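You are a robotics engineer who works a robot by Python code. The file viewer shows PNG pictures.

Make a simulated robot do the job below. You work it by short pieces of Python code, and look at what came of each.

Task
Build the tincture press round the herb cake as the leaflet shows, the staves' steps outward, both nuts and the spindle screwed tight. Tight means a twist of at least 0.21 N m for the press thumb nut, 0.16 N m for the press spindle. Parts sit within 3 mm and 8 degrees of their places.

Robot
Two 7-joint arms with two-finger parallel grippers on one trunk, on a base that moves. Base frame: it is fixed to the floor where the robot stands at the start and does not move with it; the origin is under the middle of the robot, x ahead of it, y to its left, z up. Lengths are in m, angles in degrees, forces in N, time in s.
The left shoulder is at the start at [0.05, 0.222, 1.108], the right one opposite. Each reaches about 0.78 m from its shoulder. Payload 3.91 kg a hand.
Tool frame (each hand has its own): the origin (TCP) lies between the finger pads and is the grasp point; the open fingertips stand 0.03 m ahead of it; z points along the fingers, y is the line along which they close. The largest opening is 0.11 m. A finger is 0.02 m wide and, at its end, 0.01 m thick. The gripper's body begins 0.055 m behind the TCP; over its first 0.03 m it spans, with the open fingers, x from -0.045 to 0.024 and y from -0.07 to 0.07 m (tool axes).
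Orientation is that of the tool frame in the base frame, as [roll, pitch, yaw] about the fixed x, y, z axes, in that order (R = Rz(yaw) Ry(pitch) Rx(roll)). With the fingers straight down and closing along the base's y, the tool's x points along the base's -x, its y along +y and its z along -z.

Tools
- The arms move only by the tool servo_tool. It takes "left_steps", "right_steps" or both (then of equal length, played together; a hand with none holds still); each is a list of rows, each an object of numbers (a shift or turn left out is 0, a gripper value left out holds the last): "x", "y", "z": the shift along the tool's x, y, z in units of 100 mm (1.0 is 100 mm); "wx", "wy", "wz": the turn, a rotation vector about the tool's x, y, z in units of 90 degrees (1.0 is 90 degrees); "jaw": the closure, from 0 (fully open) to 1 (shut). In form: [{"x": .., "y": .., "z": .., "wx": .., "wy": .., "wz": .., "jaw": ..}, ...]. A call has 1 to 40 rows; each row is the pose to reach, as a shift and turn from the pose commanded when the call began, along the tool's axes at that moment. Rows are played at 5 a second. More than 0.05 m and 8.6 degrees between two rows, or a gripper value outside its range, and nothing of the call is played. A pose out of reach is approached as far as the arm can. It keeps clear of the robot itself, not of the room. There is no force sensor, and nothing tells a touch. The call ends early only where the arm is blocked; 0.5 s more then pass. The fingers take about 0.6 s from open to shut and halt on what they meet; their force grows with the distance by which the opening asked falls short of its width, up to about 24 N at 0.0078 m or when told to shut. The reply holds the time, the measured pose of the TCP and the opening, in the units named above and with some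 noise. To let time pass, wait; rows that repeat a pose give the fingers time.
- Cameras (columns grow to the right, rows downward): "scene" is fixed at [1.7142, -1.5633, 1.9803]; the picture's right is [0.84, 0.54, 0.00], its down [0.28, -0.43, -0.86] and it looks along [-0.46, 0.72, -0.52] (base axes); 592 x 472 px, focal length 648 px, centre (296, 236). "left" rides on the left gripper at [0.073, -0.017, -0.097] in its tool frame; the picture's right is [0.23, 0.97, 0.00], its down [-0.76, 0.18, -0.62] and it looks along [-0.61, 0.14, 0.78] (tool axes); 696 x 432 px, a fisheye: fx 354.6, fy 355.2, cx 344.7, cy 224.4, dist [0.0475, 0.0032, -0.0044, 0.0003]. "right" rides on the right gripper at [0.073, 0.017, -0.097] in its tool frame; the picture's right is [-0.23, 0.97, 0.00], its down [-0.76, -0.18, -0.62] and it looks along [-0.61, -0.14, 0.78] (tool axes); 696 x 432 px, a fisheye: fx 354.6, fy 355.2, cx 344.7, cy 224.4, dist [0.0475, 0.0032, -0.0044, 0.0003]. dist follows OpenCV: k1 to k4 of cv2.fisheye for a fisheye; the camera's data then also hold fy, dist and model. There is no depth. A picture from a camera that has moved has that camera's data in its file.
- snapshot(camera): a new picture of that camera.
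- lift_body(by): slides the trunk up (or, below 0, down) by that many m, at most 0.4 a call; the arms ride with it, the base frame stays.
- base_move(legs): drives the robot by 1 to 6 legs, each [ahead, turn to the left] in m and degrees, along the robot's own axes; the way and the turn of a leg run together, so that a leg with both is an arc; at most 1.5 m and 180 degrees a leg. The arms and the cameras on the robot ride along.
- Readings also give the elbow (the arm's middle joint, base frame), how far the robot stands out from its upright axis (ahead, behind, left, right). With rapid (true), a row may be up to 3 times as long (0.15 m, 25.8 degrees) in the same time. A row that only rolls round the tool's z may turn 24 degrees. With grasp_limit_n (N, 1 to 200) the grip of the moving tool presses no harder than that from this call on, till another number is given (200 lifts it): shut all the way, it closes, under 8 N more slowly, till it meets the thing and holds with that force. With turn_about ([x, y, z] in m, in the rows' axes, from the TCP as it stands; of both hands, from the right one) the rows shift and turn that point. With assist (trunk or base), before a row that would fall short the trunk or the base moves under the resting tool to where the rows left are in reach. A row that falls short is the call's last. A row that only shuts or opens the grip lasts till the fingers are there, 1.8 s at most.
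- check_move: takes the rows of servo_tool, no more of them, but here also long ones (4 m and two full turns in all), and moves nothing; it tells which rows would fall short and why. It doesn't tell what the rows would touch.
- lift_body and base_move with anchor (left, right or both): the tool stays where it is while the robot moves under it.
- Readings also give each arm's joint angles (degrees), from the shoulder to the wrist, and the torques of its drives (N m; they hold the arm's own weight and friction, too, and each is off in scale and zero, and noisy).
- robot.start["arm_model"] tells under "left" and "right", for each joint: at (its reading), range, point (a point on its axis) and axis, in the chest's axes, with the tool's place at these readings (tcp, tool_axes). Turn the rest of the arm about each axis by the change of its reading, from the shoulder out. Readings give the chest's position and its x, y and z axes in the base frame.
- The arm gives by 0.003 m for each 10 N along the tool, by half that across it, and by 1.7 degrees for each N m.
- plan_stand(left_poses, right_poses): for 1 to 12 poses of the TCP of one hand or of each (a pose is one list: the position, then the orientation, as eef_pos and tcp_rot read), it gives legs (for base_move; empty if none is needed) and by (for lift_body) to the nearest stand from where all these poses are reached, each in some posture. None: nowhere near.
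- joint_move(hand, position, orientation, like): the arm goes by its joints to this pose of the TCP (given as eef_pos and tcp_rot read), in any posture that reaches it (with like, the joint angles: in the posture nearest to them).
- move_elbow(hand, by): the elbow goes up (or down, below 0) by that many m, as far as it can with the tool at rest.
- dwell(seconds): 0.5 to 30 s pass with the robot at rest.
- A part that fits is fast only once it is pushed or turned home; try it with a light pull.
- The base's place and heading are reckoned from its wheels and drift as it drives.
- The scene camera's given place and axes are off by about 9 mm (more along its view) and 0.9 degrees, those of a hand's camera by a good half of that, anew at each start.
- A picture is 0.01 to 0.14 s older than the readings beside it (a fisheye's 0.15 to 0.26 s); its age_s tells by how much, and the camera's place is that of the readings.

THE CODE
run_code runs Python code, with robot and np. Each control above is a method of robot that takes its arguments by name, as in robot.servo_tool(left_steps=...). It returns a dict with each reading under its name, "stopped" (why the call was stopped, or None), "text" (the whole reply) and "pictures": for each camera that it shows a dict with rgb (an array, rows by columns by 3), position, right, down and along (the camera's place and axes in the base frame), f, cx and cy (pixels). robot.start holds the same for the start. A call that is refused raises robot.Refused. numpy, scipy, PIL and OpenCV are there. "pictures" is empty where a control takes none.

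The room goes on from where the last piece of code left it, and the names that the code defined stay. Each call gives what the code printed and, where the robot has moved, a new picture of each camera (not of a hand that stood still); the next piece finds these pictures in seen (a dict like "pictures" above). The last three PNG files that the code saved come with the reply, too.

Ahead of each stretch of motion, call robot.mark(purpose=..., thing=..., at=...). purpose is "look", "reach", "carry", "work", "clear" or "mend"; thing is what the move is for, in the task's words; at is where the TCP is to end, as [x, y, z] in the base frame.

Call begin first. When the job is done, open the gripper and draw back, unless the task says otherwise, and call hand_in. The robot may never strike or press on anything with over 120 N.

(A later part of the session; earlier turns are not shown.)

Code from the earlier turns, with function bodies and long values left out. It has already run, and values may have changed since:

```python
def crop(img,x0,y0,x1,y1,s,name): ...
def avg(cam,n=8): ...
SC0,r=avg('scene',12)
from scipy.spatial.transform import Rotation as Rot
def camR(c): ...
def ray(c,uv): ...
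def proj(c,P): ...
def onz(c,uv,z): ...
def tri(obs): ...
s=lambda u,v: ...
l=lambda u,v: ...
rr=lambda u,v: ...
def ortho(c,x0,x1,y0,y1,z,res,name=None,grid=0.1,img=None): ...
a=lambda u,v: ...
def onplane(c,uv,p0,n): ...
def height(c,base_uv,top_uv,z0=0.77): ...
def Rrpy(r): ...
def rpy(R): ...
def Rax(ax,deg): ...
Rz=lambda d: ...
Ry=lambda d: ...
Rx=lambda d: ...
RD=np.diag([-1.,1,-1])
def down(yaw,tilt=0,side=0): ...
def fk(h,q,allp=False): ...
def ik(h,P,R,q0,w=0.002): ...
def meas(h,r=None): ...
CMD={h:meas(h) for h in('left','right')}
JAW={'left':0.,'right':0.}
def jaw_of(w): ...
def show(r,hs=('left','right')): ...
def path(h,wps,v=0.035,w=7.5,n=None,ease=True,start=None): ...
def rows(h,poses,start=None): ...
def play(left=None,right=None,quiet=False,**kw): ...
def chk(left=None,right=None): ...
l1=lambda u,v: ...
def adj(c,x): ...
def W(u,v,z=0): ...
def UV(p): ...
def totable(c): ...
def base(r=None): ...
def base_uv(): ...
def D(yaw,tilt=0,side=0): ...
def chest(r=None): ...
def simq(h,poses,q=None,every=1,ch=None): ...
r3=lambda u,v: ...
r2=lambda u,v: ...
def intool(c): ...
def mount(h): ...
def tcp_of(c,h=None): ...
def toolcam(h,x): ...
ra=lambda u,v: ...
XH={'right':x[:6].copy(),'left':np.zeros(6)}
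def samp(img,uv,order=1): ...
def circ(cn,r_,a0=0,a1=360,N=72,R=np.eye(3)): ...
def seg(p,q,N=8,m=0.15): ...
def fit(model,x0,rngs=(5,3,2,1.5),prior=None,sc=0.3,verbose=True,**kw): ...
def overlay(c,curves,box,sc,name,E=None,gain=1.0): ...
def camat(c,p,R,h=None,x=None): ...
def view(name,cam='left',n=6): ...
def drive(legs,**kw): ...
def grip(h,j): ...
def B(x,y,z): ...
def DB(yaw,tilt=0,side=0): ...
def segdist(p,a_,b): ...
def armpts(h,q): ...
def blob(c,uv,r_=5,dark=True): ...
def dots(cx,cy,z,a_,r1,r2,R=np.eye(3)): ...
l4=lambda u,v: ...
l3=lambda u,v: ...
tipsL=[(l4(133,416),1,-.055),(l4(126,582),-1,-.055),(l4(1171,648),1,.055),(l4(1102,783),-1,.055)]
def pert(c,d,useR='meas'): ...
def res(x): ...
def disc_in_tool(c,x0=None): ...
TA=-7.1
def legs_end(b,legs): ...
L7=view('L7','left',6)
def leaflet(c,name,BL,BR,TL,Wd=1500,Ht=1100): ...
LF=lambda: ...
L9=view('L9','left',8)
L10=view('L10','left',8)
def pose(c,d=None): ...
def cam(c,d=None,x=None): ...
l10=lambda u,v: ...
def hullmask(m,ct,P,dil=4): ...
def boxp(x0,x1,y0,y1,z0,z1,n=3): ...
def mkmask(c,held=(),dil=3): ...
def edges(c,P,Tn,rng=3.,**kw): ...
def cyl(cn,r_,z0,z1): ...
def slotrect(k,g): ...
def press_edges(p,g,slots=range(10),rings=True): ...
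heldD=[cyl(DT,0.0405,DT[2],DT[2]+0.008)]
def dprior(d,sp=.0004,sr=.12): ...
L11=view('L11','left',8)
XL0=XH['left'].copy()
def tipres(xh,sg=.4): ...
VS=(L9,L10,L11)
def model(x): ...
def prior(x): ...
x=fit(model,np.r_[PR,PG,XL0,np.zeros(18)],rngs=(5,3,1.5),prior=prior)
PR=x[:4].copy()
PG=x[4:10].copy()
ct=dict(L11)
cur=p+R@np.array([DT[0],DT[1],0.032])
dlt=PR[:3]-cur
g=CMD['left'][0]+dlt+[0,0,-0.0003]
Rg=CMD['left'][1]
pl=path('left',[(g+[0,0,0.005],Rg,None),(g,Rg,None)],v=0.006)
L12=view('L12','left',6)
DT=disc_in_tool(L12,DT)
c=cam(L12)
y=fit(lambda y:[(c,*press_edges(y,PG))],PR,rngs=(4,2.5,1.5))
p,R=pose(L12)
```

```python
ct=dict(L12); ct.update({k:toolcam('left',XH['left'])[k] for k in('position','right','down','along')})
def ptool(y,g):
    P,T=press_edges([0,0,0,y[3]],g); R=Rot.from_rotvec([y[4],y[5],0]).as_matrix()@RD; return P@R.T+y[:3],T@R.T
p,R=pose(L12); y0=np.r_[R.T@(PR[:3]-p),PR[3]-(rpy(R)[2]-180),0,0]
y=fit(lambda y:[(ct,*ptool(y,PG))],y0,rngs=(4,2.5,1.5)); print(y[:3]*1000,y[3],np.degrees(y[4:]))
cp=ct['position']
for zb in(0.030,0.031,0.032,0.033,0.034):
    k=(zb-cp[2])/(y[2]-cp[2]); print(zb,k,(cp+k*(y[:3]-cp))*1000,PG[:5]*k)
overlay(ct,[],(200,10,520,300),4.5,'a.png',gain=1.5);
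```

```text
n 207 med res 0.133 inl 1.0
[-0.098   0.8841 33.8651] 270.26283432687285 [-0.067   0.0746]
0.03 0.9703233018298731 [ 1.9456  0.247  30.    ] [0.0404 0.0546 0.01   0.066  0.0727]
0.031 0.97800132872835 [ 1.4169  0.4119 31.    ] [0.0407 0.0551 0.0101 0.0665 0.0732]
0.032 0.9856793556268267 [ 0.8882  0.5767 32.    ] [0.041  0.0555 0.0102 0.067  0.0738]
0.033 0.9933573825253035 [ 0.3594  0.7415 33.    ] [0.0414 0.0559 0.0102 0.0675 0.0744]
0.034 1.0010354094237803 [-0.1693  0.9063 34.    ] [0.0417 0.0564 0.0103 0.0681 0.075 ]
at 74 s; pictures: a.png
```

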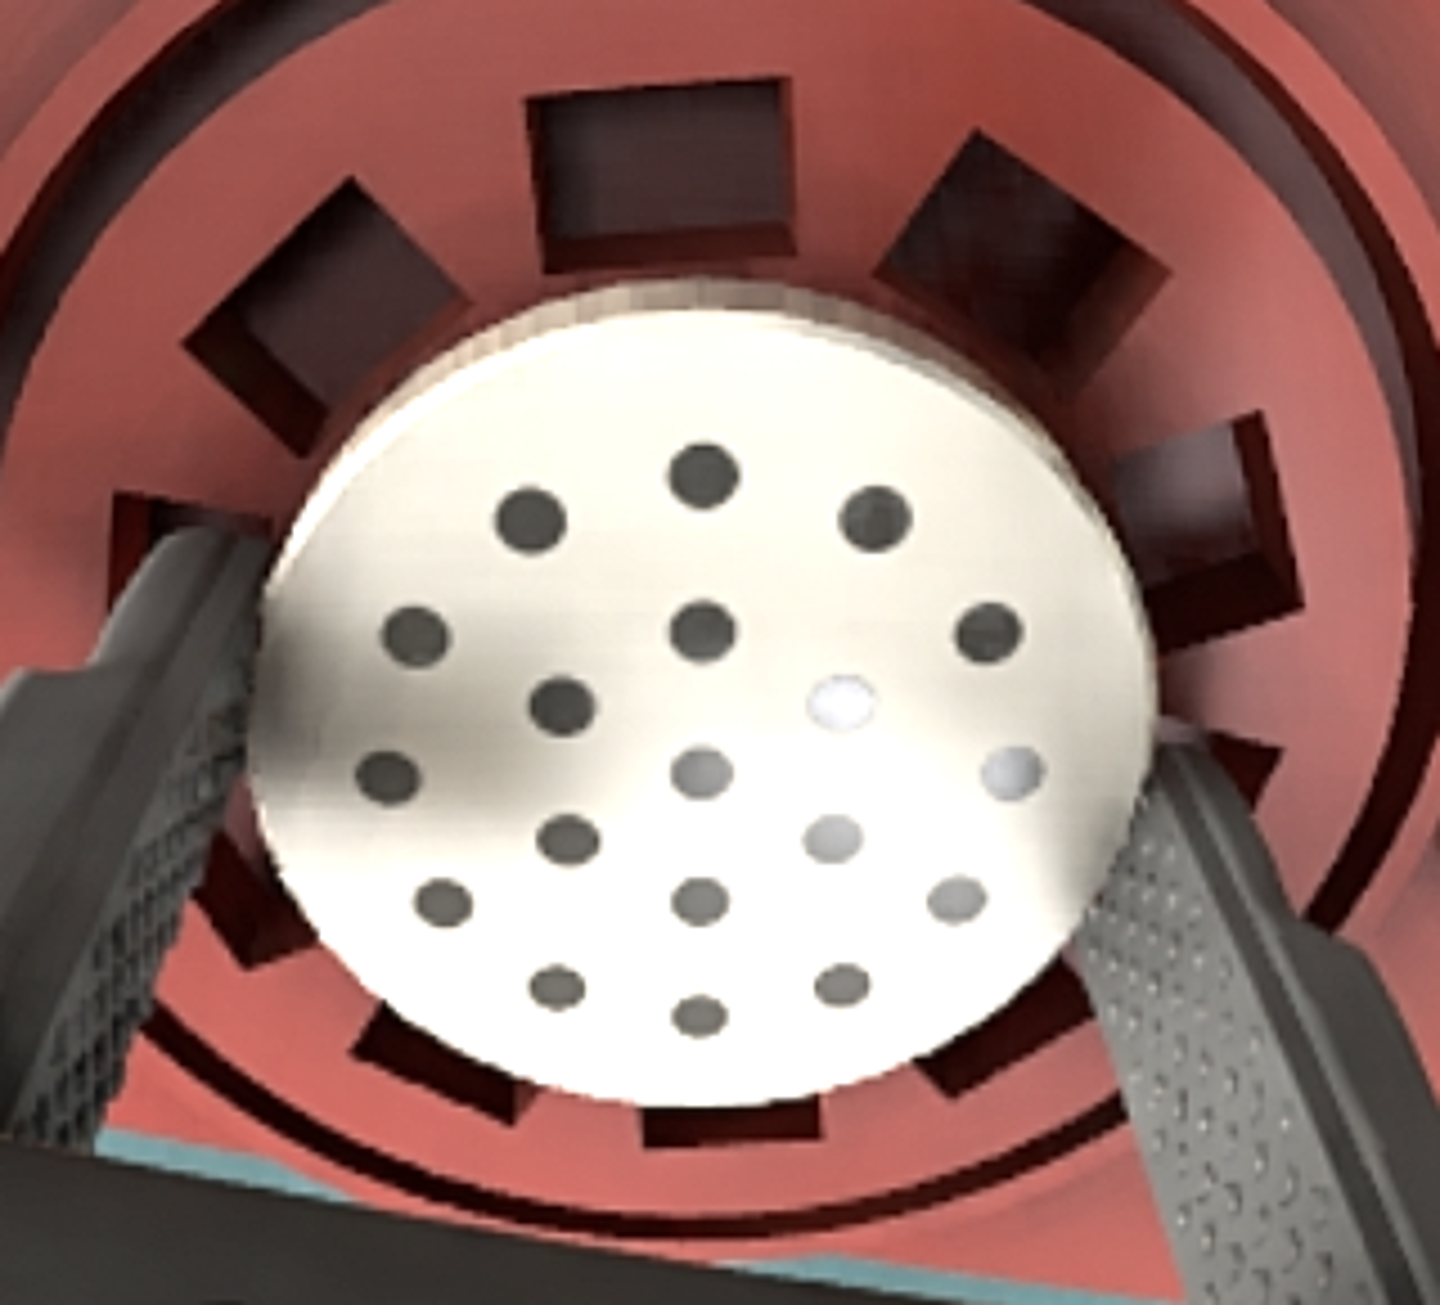

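```python
R8=view('R8','right',10)
crop(R8['rgb'],520,0,696,200,6,'a.png')
crop(SC0['rgb'],180,35,270,145,10,'b.png')
robot.mark(purpose='clear',thing='press sieve disc',at=[float(v) for v in W(0.555,0.19,1.04)])
g,Rg=CMD['left']
pl=[(g+[0,0,0.001],Rg,jaw_of(0.092)),(g+[0,0,0.002],Rg,jaw_of(0.092))]
JAW['left']=jaw_of(0.092)
pl+=path('left',[(W(0.555,0.198,0.95),Rg,None),(W(0.555,0.175,1.04),Rg,jaw_of(0.08))],start=pl[-1][:2])
r=play(left=pl)
L13=view('L13','left',8); mkmask(L13)
crop(L13['rgb'],130,0,560,270,3.5,'c.png')
```

```text
t 76.7 stopped None base [0.9097, -0.7165, 73.6] chest [0.9079, -0.7173, 1.1066]
  left [1.0367, -0.2931, 1.037] [179.9, 0.0, -97.7] gap 0.0795 q [111.0, 11.0, -95.4, 81.8, -69.5, 91.9, -101.3] tau [12.04, 1.82, 4.94, -2.14, -0.09, -0.16, 0.08] elb [0.7503, -0.3297, 1.2136]
  err mm left [ 0.1 -0.2 -3. ] deg [0.01 0.1  0.1 ]
at 77 s; pictures: scene, left, a.png, b.png, c.png
```

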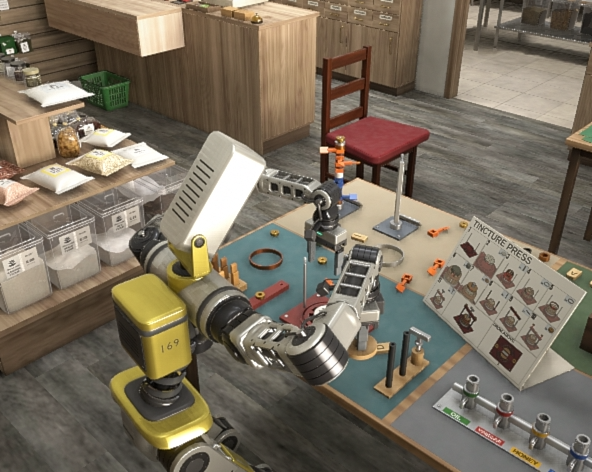

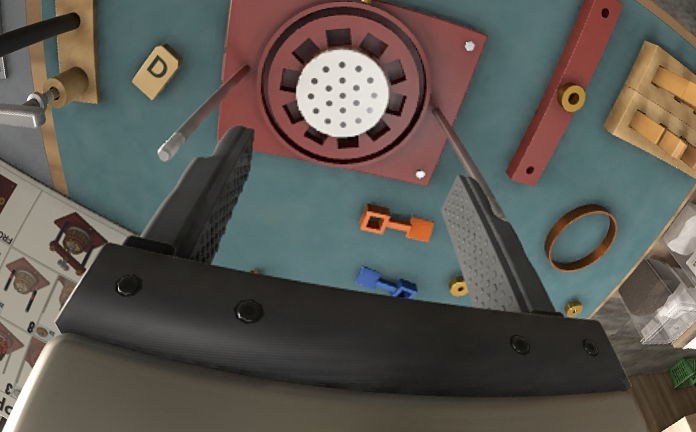

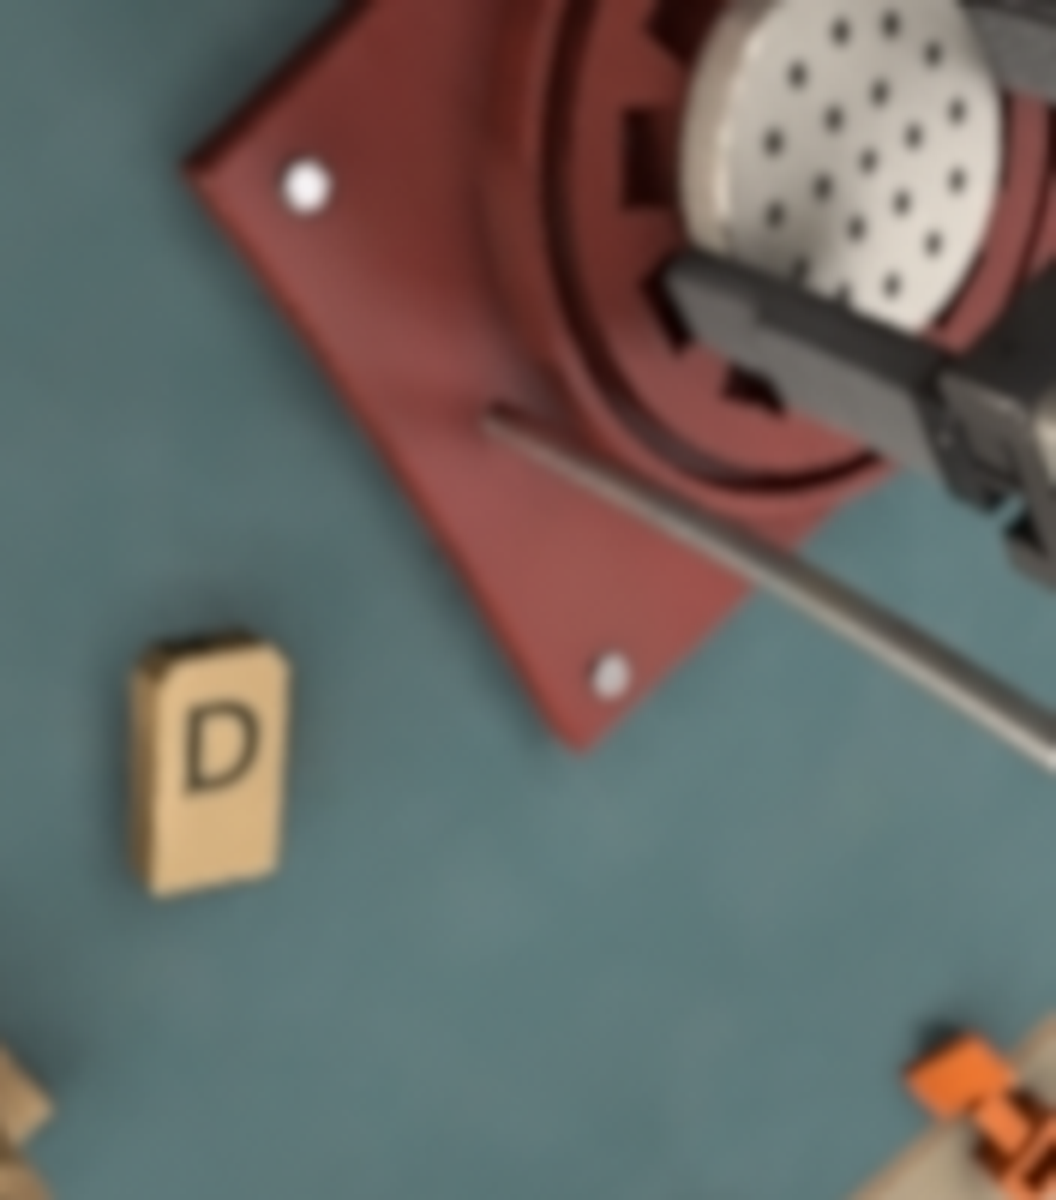

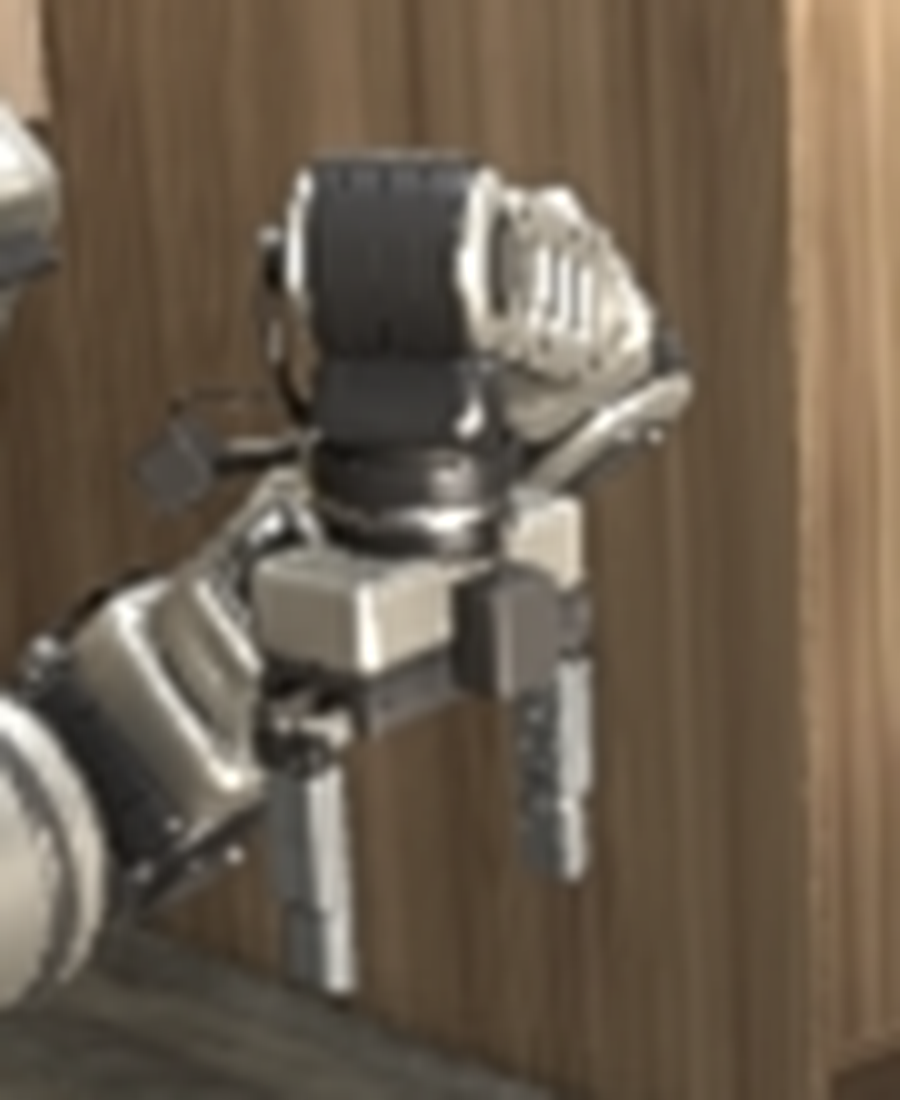

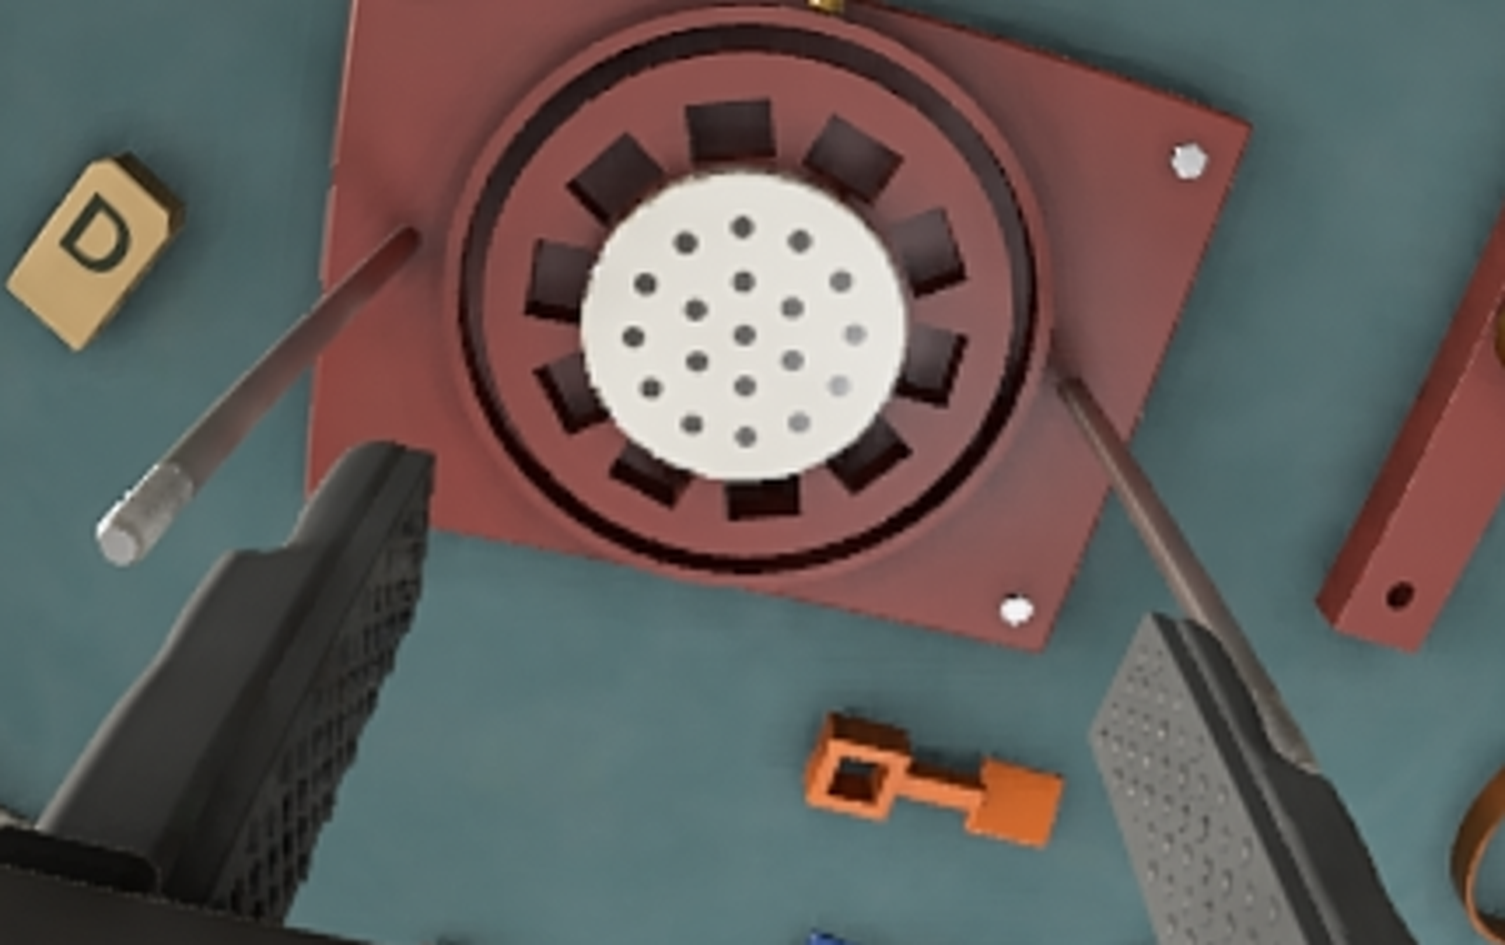

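```python
tgt=W(0.20,0.075,0.99)
robot.mark(purpose='reach',thing='press stave',at=[float(v) for v in W(0.225,0.06,0.91)])
pl=path('left',[(W(0.42,0.13,1.045),D(89.5),None),(tgt,D(90),jaw_of(0.03))])
simq('left',pl,every=4)
r=play(left=pl)
L14=view('L14','left',10); mkmask(L14)
crop(L14['rgb'],230,0,660,270,3.5,'a.png')
crop(L7['rgb'],540,0,696,160,8,'b.png')
```

```text
0 [ 112.   14.  -95.   86.  -69.   92. -101.] err 0.0 0.0 elbow uv [0.26 0.1  1.21]
4 [115.  39. -94. 111. -68.  94. -99.] err 0.0 0.0 elbow uv [0.13 0.07 1.21]
8 [ 116.   66.  -95.  127.  -70.   98. -108.] err 0.0 0.0 elbow uv [ 0.03 -0.01  1.17]
12 [ 115.   88.  -98.  133.  -78.  102. -125.] err 0.0 0.0 elbow uv [-0.02 -0.1   1.12]
t 79.9 stopped None base [0.9097, -0.7165, 73.6] chest [0.9079, -0.7173, 1.1059]
  left [0.6704, -0.35, 0.9881] [180.0, -0.1, -97.0] gap 0.0298 q [111.6, 88.4, -94.9, 133.3, -77.8, 101.8, -124.7] tau [5.12, -2.79, 4.37, -1.68, -0.03, -0.03, 0.09] elb [0.4331, -0.4968, 1.1147]
  err mm left [-1.6 -1.7 -1.9] deg [-0.1   0.01  0.1 ]
at 80 s; pictures: scene, left, a.png, b.png
```

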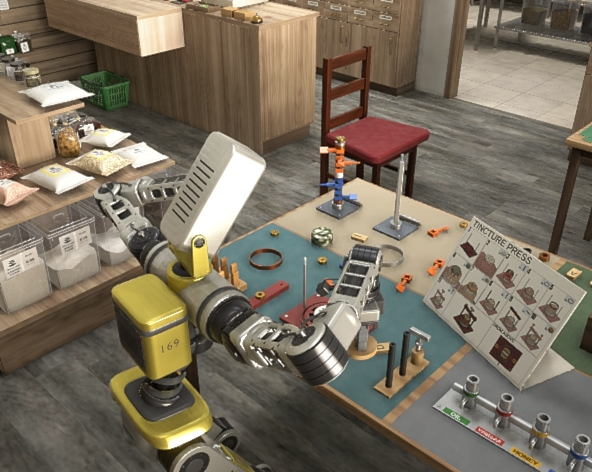

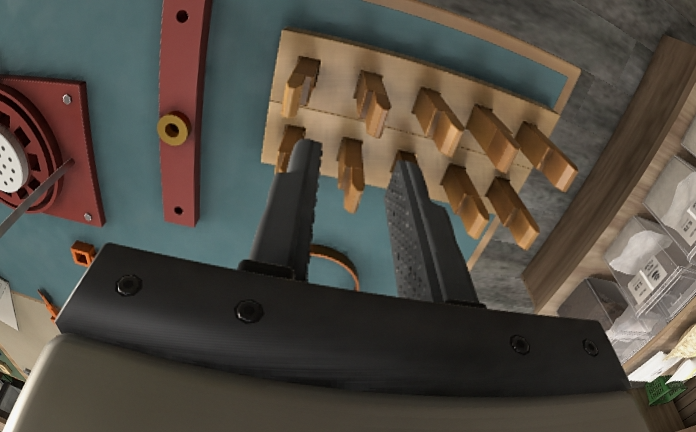

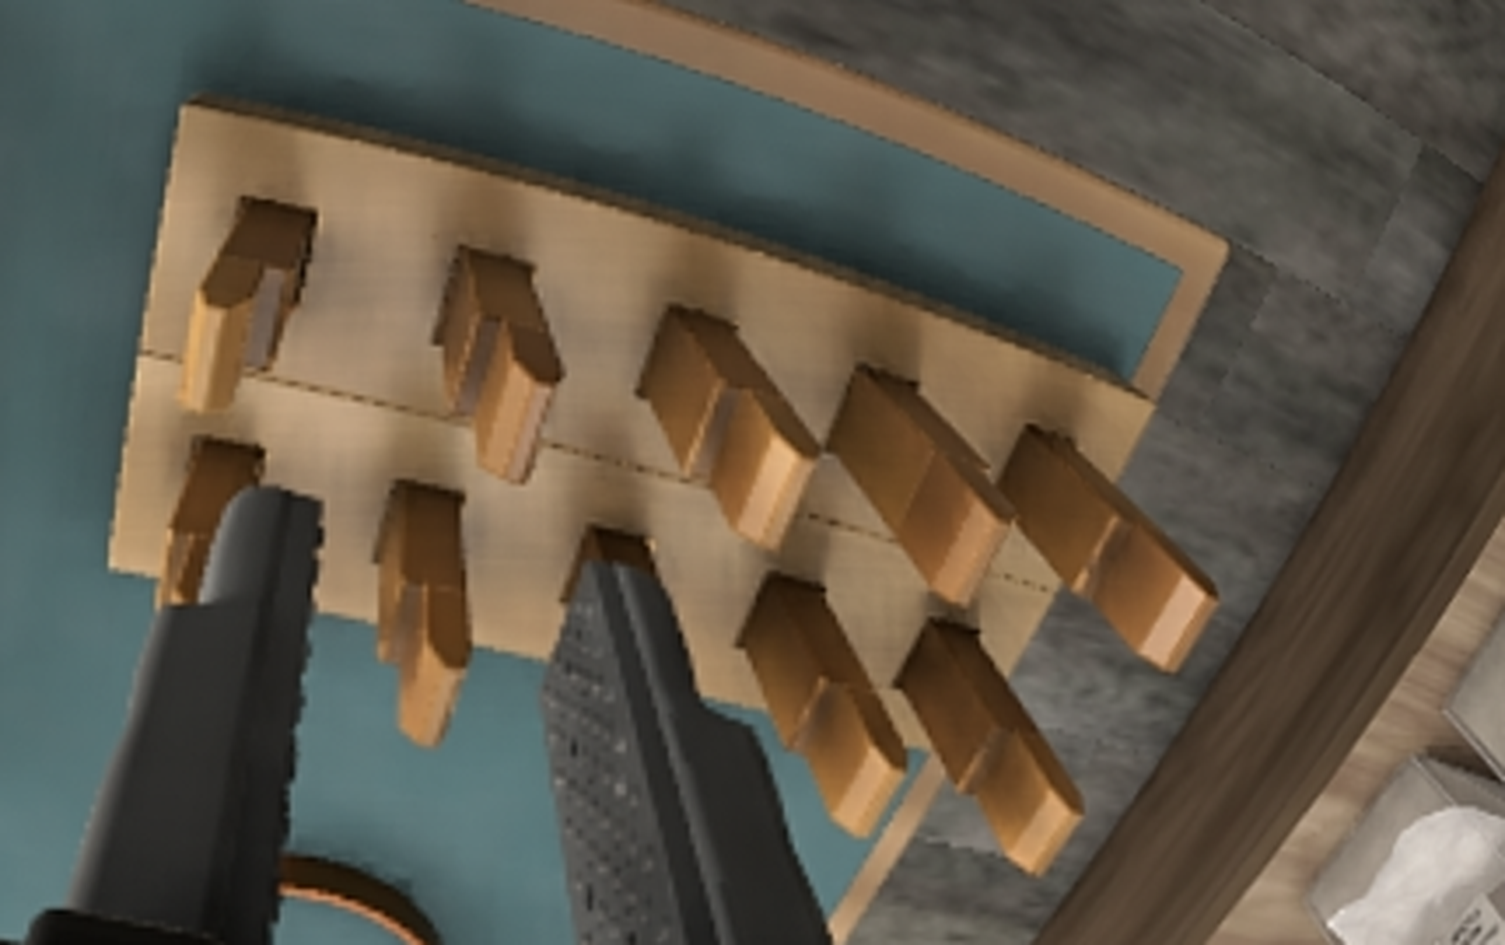

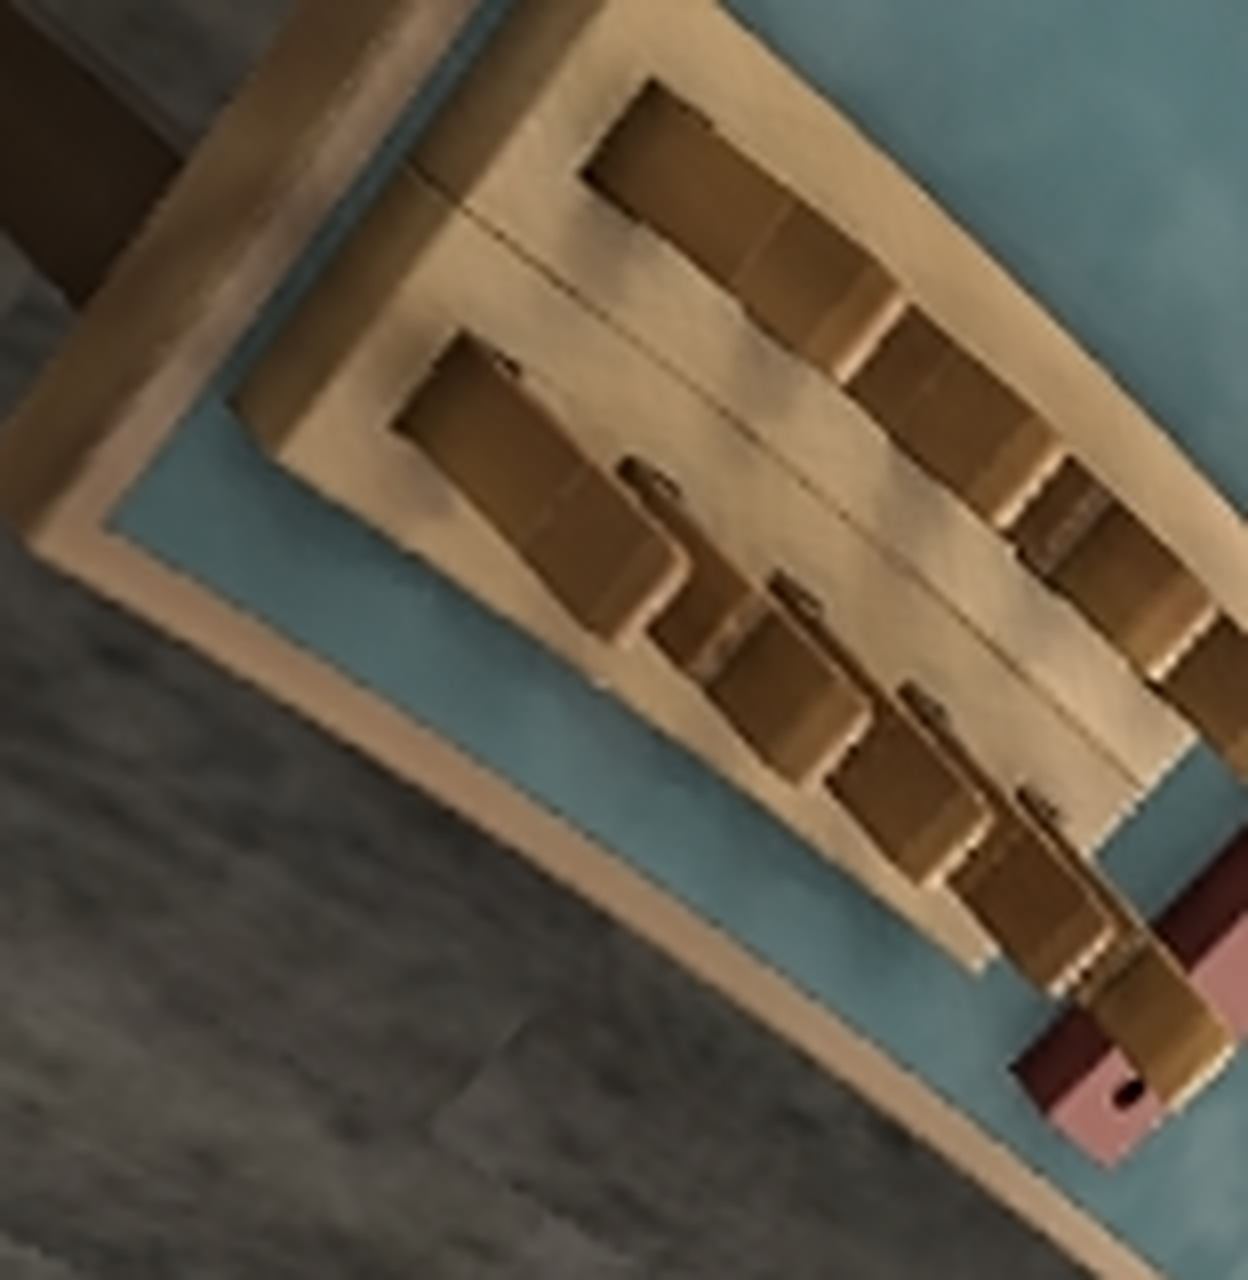

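```python
crop(L14['rgb'],255,20,475,170,7,'a.png')
crop(L13['rgb'],596,30,696,190,7,'b.png')
```

```text
at 80 s; pictures: a.png, b.png
```

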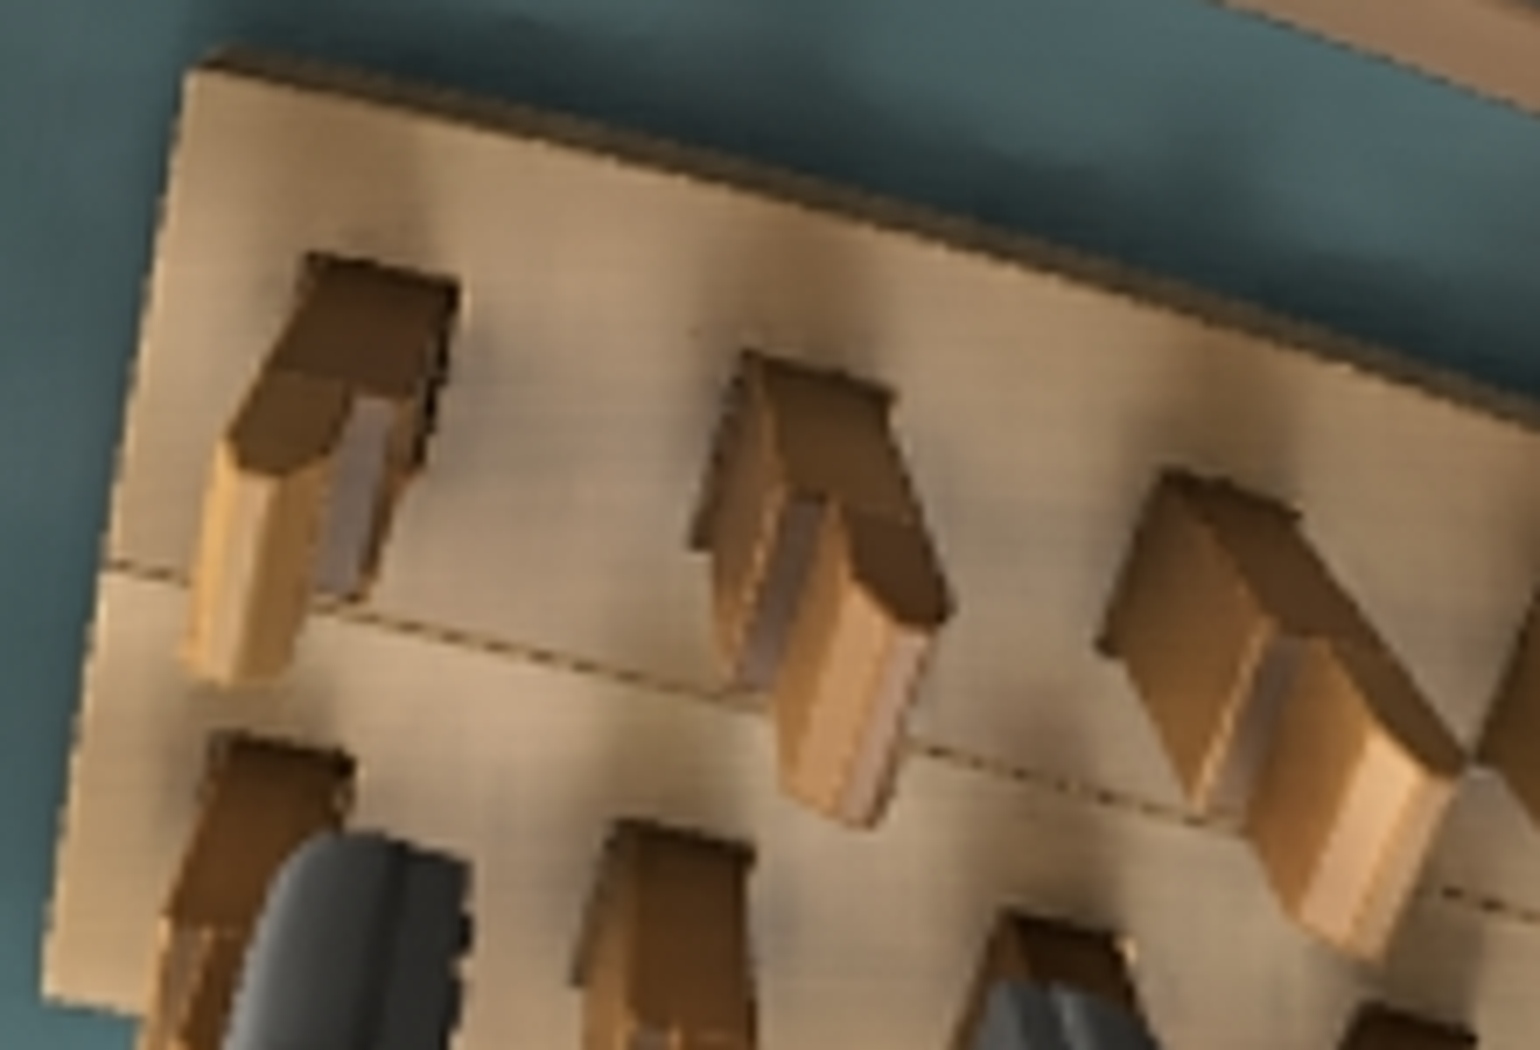

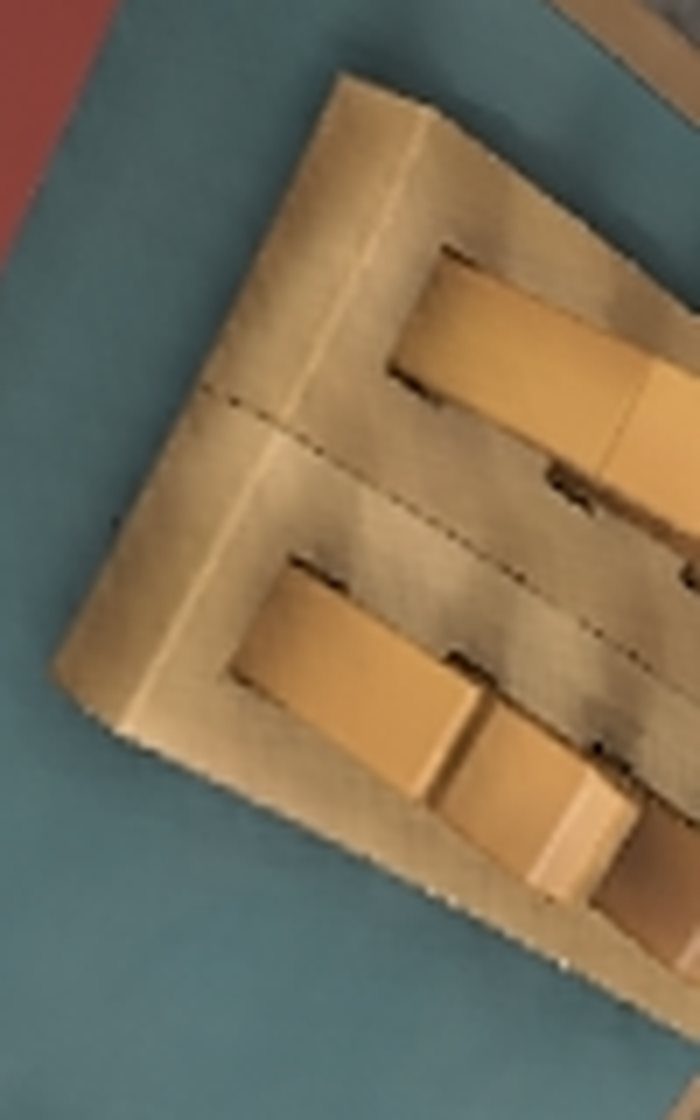

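```python
la=lambda u,v:(255+u/7,20+v/7); lb=lambda u,v:(596+u/7,30+v/7)
c13,c14=totable(cam(L13)),totable(cam(L14))
print('rack corner',tri([(c13,lb(433,108)),(c14,la(188,68))]),tri([(c13,lb(122,735)),(c14,la(43,999))]),'bottom',tri([(c13,lb(343,72)),(c14,la(228,45))]))
print('split',tri([(c13,lb(283,427)),(c14,la(103,563))]))
zr=0.821
print('slot A1',onz(c14,[la(309,251),la(462,281),la(420,470)],zr)); print('slot A2',onz(c14,[la(745,348),la(895,388),la(690,546)],zr)); print('slot A3',onz(c14,[la(1168,468),la(1305,512),la(1095,648)],zr))
print('slot B1',onz(c14,[la(216,730),la(357,756)],zr),'B2',onz(c14,[la(616,817),la(756,846),la(572,980)],zr))
v0=onz(c14,[la(309,251)],zr)[0][1]+0.001
for nm,pts in(('A1',[(272,368),(224,440),(238,470),(282,474),(332,450),(352,396),(395,398),(415,394)]),('A2',[(785,485),(797,497),(835,503),(918,522),(850,572),(897,622),(935,630),(953,608)]),('A3',[(1272,620),(1285,632),(1325,642),(1378,722),(1430,770),(1458,776),(1468,756)])):
    print(nm,v0); print(onplane(c14,[la(*p) for p in pts],[0,v0,0],[0,1,0]))
print('B1 top',tri([(c13,lb(608,828)),(c14,la(238,470))]))
for nm,pts in(('B1',[(481,686),(589,763),(608,790),(638,802)]),): print(onplane(c13,[lb(*p) for p in pts],[0,onz(c13,[lb(295,560)],zr)[0][1],0],[0,1,0]))
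```

```text
rack corner (array([0.2575, 0.0455, 0.8235]), [array([-0.2,  1.7]), array([-0.3, -2.5])]) (array([0.2573, 0.1565, 0.8238]), [array([0.1, 1.5]), array([-0.2, -1.9])]) bottom (array([0.2567, 0.0453, 0.8014]), [array([-0.2,  1.9]), array([-0.3, -2.7])])
split (array([0.2575, 0.1008, 0.8237]), [array([-0.1,  1.5]), array([-0.2, -2. ])])
slot A1 [[0.2414 0.0643 0.821 ]
 [0.225  0.064  0.821 ]
 [0.225  0.0855 0.821 ]]
slot A2 [[0.1944 0.0641 0.821 ]
 [0.1778 0.0643 0.821 ]
 [0.1945 0.0872 0.821 ]]
slot A3 [[0.1465 0.0647 0.821 ]
 [0.1299 0.065  0.821 ]
 [0.1475 0.087  0.821 ]]
slot B1 [[0.2417 0.1206 0.821 ]
 [0.2253 0.1203 0.821 ]] B2 [[0.1947 0.1209 0.821 ]
 [0.178  0.1205 0.821 ]
 [0.1948 0.1429 0.821 ]]
A1 0.06528216103694531
[[0.239  0.0653 0.8671]
 [0.2396 0.0653 0.8917]
 [0.2375 0.0653 0.8988]
 [0.2342 0.0653 0.8976]
 [0.2312 0.0653 0.8885]
 [0.2314 0.0653 0.871 ]
 [0.2277 0.0653 0.8687]
 [0.2262 0.0653 0.8659]]
A2 0.06528216103694531
[[0.1923 0.0653 0.8677]
 [0.1914 0.0653 0.8707]
 [0.1878 0.0653 0.8695]
 [0.18   0.0653 0.8687]
 [0.188  0.0653 0.8893]
 [0.185  0.0653 0.8995]
 [0.1818 0.0653 0.8991]
 [0.1795 0.0653 0.892 ]]
A3 0.06528216103694531
[[0.1455 0.0653 0.8686]
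 [0.1449 0.0653 0.8714]
 [0.1406 0.0653 0.8707]
 [0.1409 0.0653 0.8907]
 [0.1386 0.0653 0.8996]
 [0.1358 0.0653 0.899 ]
 [0.1328 0.0653 0.8926]]
B1 top (array([0.2351, 0.0976, 0.8865]), [array([  5.6, -27.2]), array([-2.2, 45.3])])
[[0.2505 0.1168 0.8761]
 [0.2541 0.1168 0.9023]
 [0.2925 0.1168 0.9348]
 [0.2648 0.1168 0.9201]]
at 80 s; pictures: none, as the robot has not moved
```

```python
l12=lambda u,v:(200+u/4.5,10+v/4.5); l13=lambda u,v:(130+u/3.5,v/3.5)
def vert(c,top_uv,bot_uv,z0):
    P=onz(c,top_uv,z0)[0]; d=ray(c,bot_uv)[0]; t=np.dot((P-c['position'])[:2],d[:2])/np.dot(d[:2],d[:2]); Q=c['position']+d*t; return P,Q
c12=totable(cam(L12))
print('slot depth',vert(c12,l12(1305,608),l12(1252,562),0.8228),vert(c12,l12(183,343),l12(222,322),0.8228),vert(c12,l12(797,254),l12(780,222),0.8228))
for nm,c in(('L10',L10),('L13',L13),('L12',L12)):
    cc=cam(c); mk=c['mask']; 
    if nm=='L13': mkmask(L13,[]); hullmask(L13['mask'],cc,cyl(PR,0.041,0.825,0.837))
    y=fit(lambda y:[(cc,*press_edges(y,PG))],PR,rngs=(4,2.5,1.5)); print(nm,UV(y[:3]),y[3]-TA)
c10=totable(cam(L10))
print('rodR',vert(c10,l10(428,86),l10(124,254),0.811),vert(c13,l13(410,236),l13(119,546),0.811))
print('rodL',vert(c10,l10(1088,230),l10(1356,511),0.811))
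print('rodR tri',tri([(totable(cam(L9)),(111,45)),(c10,l10(124,254)),(c13,l13(119,546))]))
print('plate corner',tri([(c12,(632,62)),(c13,l13(1251,124))]),tri([(c12,(604,80)),(c13,l13(1189,161))]))
print('rod base',tri([(c12,(161,114)),(c13,l13(410,236))]))
```

```text
slot depth (array([0.5037, 0.1736, 0.8228]), array([0.5045, 0.1748, 0.8104])) (array([0.6064, 0.1732, 0.8228]), array([0.6053, 0.1739, 0.8132])) (array([0.5583, 0.1554, 0.8228]), array([0.5587, 0.1556, 0.8095]))
n 167 med res 0.117 inl 1.0
L10 [[0.5557 0.1985 0.8249]] -0.19913575723707044
n 347 med res 0.128 inl 0.97
L13 [[0.555  0.1981 0.8251]] -0.29409840044188496
n 206 med res 0.15 inl 1.0
L12 [[0.5552 0.1984 0.8227]] -0.23004658121676513
rodR (array([0.6464, 0.1969, 0.811 ]), array([0.6462, 0.1972, 0.9896])) (array([0.6464, 0.1964, 0.811 ]), array([0.6459, 0.1967, 0.9892]))
rodL (array([0.4659, 0.1978, 0.811 ]), array([0.4659, 0.1978, 0.9898]))
rodR tri (array([0.648 , 0.1984, 0.985 ]), [array([-0.2,  1.2]), array([ 0.8, -0.4]), array([-0.1, -1.7])])
plate corner (array([0.438 , 0.1142, 0.8041]), [array([ 0.1, -0.4]), array([-0. ,  0.2])]) (array([0.4522, 0.1292, 0.8072]), [array([ 0.1, -0.3]), array([-0. ,  0.1])])
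rod base (array([0.6473, 0.1974, 0.8069]), [array([0.1, 0.1]), array([-0. , -0.1])])
at 80 s; pictures: none, as the robot has not moved
```

```python
def slotpos(k,r_=0.0487): return PR[:3]+Rz(PR[3]+36*k)@np.array([r_,0,0])
def tilt_tcp(top,yaw,tilt):
    R=D(yaw,tilt); fw=Rz(yaw+TA)@np.array([1.,0,0]); tip=top+np.array([0,0,-0.021])+fw*0.004*(tilt/30); return tip-0.03*R[:,2],R
g,Rg=tilt_tcp(W(0.1417,0.1317,0.899),90,30); print(UV(g))
pl=path('left',[(g+[0,0,0.035],Rg,jaw_of(0.024))]); q=simq('left',pl,every=3)
for k,psi,tl in((5,90,30),(0,90,30),(4,234,0),(3,198,0),(2,162,0),(1,126,0),(9,54,0),(8,18,0),(6,126,0),(7,162,0),(8,198,0)):
    top=slotpos(k,0.046)+[0,0,0.085]; p,R=tilt_tcp(top,psi,tl); print(k,psi,end=' ')
    simq('left',path('left',[(p,R,None)],start=(W(0.555,0.175,1.04),D(90))),q=L13['r']['left_joint angles'],every=100) 
chk(left=pl);
```

```text
[[0.1417 0.1207 0.904 ]]
0 [ 111.   90.  -95.  134.  -82.  100. -127.] err 0.0 0.0 elbow uv [-0.02 -0.11  1.11]
3 [ 108.  105. -101.  139. -104.   81. -136.] err 0.0 0.0 elbow uv [-0.03 -0.18  1.09]
5 [ 107.  109. -104.  140. -112.   72. -138.] err 0.0 0.0 elbow uv [-0.03 -0.21  1.08]
5 90 0 [111.  12. -97.  86. -73.  89. -99.] err 0.0 0.0 elbow uv [0.27 0.1  1.21]
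5 [ 107.   18. -112.  111. -112.   75.  -72.] err 0.0 0.0 elbow uv [0.24 0.11 1.18]
0 90 0 [111.  10. -97.  84. -73.  89. -99.] err 0.0 0.0 elbow uv [0.28 0.1  1.21]
5 [ 106.    0. -112.   94. -105.   74.  -73.] err 0.0 0.0 elbow uv [0.33 0.1  1.18]
4 234 0 [111.  11. -96.  81. -69.  92. -97.] err 0.0 0.0 elbow uv [0.28 0.1  1.21]
20 [ 109.   12. -118.   80.  -67.   72.   33.] err 0.0 0.0 elbow uv [0.27 0.11 1.19]
3 198 0 [111.  11. -96.  81. -69.  92. -97.] err 0.0 0.0 elbow uv [0.28 0.1  1.21]
15 [ 104.    8. -112.   71.  -69.   76.   -6.] err 0.0 0.0 elbow uv [0.29 0.11 1.17]
2 162 0 [111.  11. -96.  81. -69.  91. -98.] err 0.0 0.0 elbow uv [0.28 0.1  1.21]
11 [ 101.    3. -108.   64.  -72.   79.  -41.] err 0.0 0.0 elbow uv [0.32 0.11 1.16]
1 126 0 [110.  10. -96.  80. -70.  91. -98.] err 0.0 0.0 elbow uv [0.28 0.1  1.21]
6 [  99.    1. -105.   64.  -75.   81.  -74.] err 0.0 0.0 elbow uv [0.33 0.11 1.15]
9 54 0 [ 110.   10.  -96.   81.  -70.   91. -104.] err 0.0 0.0 elbow uv [0.28 0.1  1.21]
6 [  98.    4. -100.   79.  -80.   82. -133.] err 0.0 0.0 elbow uv [0.31 0.11 1.14]
8 18 0 [ 111.   11.  -95.   82.  -70.   92. -104.] err 0.0 0.0 elbow uv [0.28 0.1  1.21]
11 [  97.   10.  -98.   88.  -83.   83. -165.] err 0.0 0.0 elbow uv [0.29 0.12 1.14]
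6 126 0 [111.  12. -96.  83. -70.  91. -97.] err 0.0 0.0 elbow uv [0.27 0.1  1.21]
6 [ 104.   18. -106.   94.  -78.   77.  -62.] err 0.0 0.0 elbow uv [0.24 0.11 1.17]
7 162 0 [111.  11. -96.  82. -69.  91. -97.] err 0.0 0.0 elbow uv [0.28 0.1  1.21]
11 [ 107.   13. -110.   94.  -74.   74.  -23.] err 0.0 0.0 elbow uv [0.27 0.11 1.18]
8 198 0 [111.  11. -96.  82. -69.  91. -97.] err 0.0 0.0 elbow uv [0.28 0.1  1.21]
15 [ 109.    6. -113.   88.  -69.   71.   12.] err 0.0 0.0 elbow uv [0.3  0.11 1.2 ]
every row is in reach
at 80 s; pictures: scene
```

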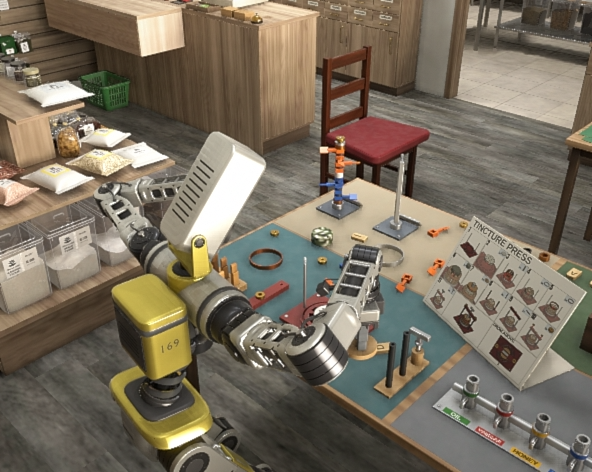

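```python
robot.mark(purpose='reach',thing='press stave',at=[float(v) for v in g])
r=play(left=pl)
L15=view('L15','left',10); mkmask(L15)
SG=dict(ti=-0.004,to=0.004,tl=0.0095,hw=0.0095,zs=-0.029,L=0.095)
def stave_prof(L=None):
    L=L or SG['L']; ti,to,tl,zs=SG['ti'],SG['to'],SG['tl'],SG['zs']
    return np.array([[ti,-L],[ti,-0.007],[-0.0018,0],[0.0015,0],[to,-0.0095],[to,zs],[tl-.0012,zs],[tl,zs-.003],[tl,-L]])
def stave_wire(top,R,L=None,n=14):
    pr=stave_prof(L); o=[]
    for s_ in(-1,1):
        for a_,b_ in zip(pr,np.roll(pr,-1,0)): o+=list(np.linspace([a_[0],s_*SG['hw'],a_[1]],[b_[0],s_*SG['hw'],b_[1]],max(2,int(np.linalg.norm(a_-b_)/0.002))))
    for a_ in pr[[2,3,6]]: o+=list(np.linspace([a_[0],-SG['hw'],a_[1]],[a_[0],SG['hw'],a_[1]],n))
    return np.array(o)@R.T+top
RACK={'A1':(0,0,'W'),'A2':(1,0,'E'),'A3':(2,0,'E'),'A4':(3,0,'W'),'A5':(4,0,'E'),'B1':(0,1,'E'),'B2':(1,1,'E'),'B3':(2,1,'W'),'B4':(3,1,'E'),'B5':(4,1,'E')}
RK=np.array([0.2333,0.0755,0.0472,0.0562,0.899])
def rackpose(n):
    i,j,t=RACK[n]; s_=1 if t=='E' else -1
    return W(RK[0]-RK[2]*i-s_*0.0027,RK[1]+RK[3]*j,RK[4]),Rz(TA+(0 if t=='E' else 180))
overlay(cam(L15),[stave_wire(*rackpose(n),L=0.077) for n in RACK],(190,0,560,260),4,'a.png')
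crop(L15['rgb'],190,0,560,260,4,'b.png')
```

```text
t 81.6 stopped None base [0.9097, -0.7165, 73.6] chest [0.9082, -0.7158, 1.1048]
  left [0.6176, -0.2984, 0.9361] [-180.0, 29.9, -97.0] gap 0.0249 q [108.5, 110.3, -105.6, 140.0, -112.1, 73.0, -138.5] tau [2.2, -2.63, 4.6, -0.52, -0.26, -0.36, 0.09] elb [0.4121, -0.6012, 1.0697]
  err mm left [-2.2 -2.7 -2.9] deg [-0.1   0.01  0.1 ]
at 82 s; pictures: scene, left, a.png, b.png
```

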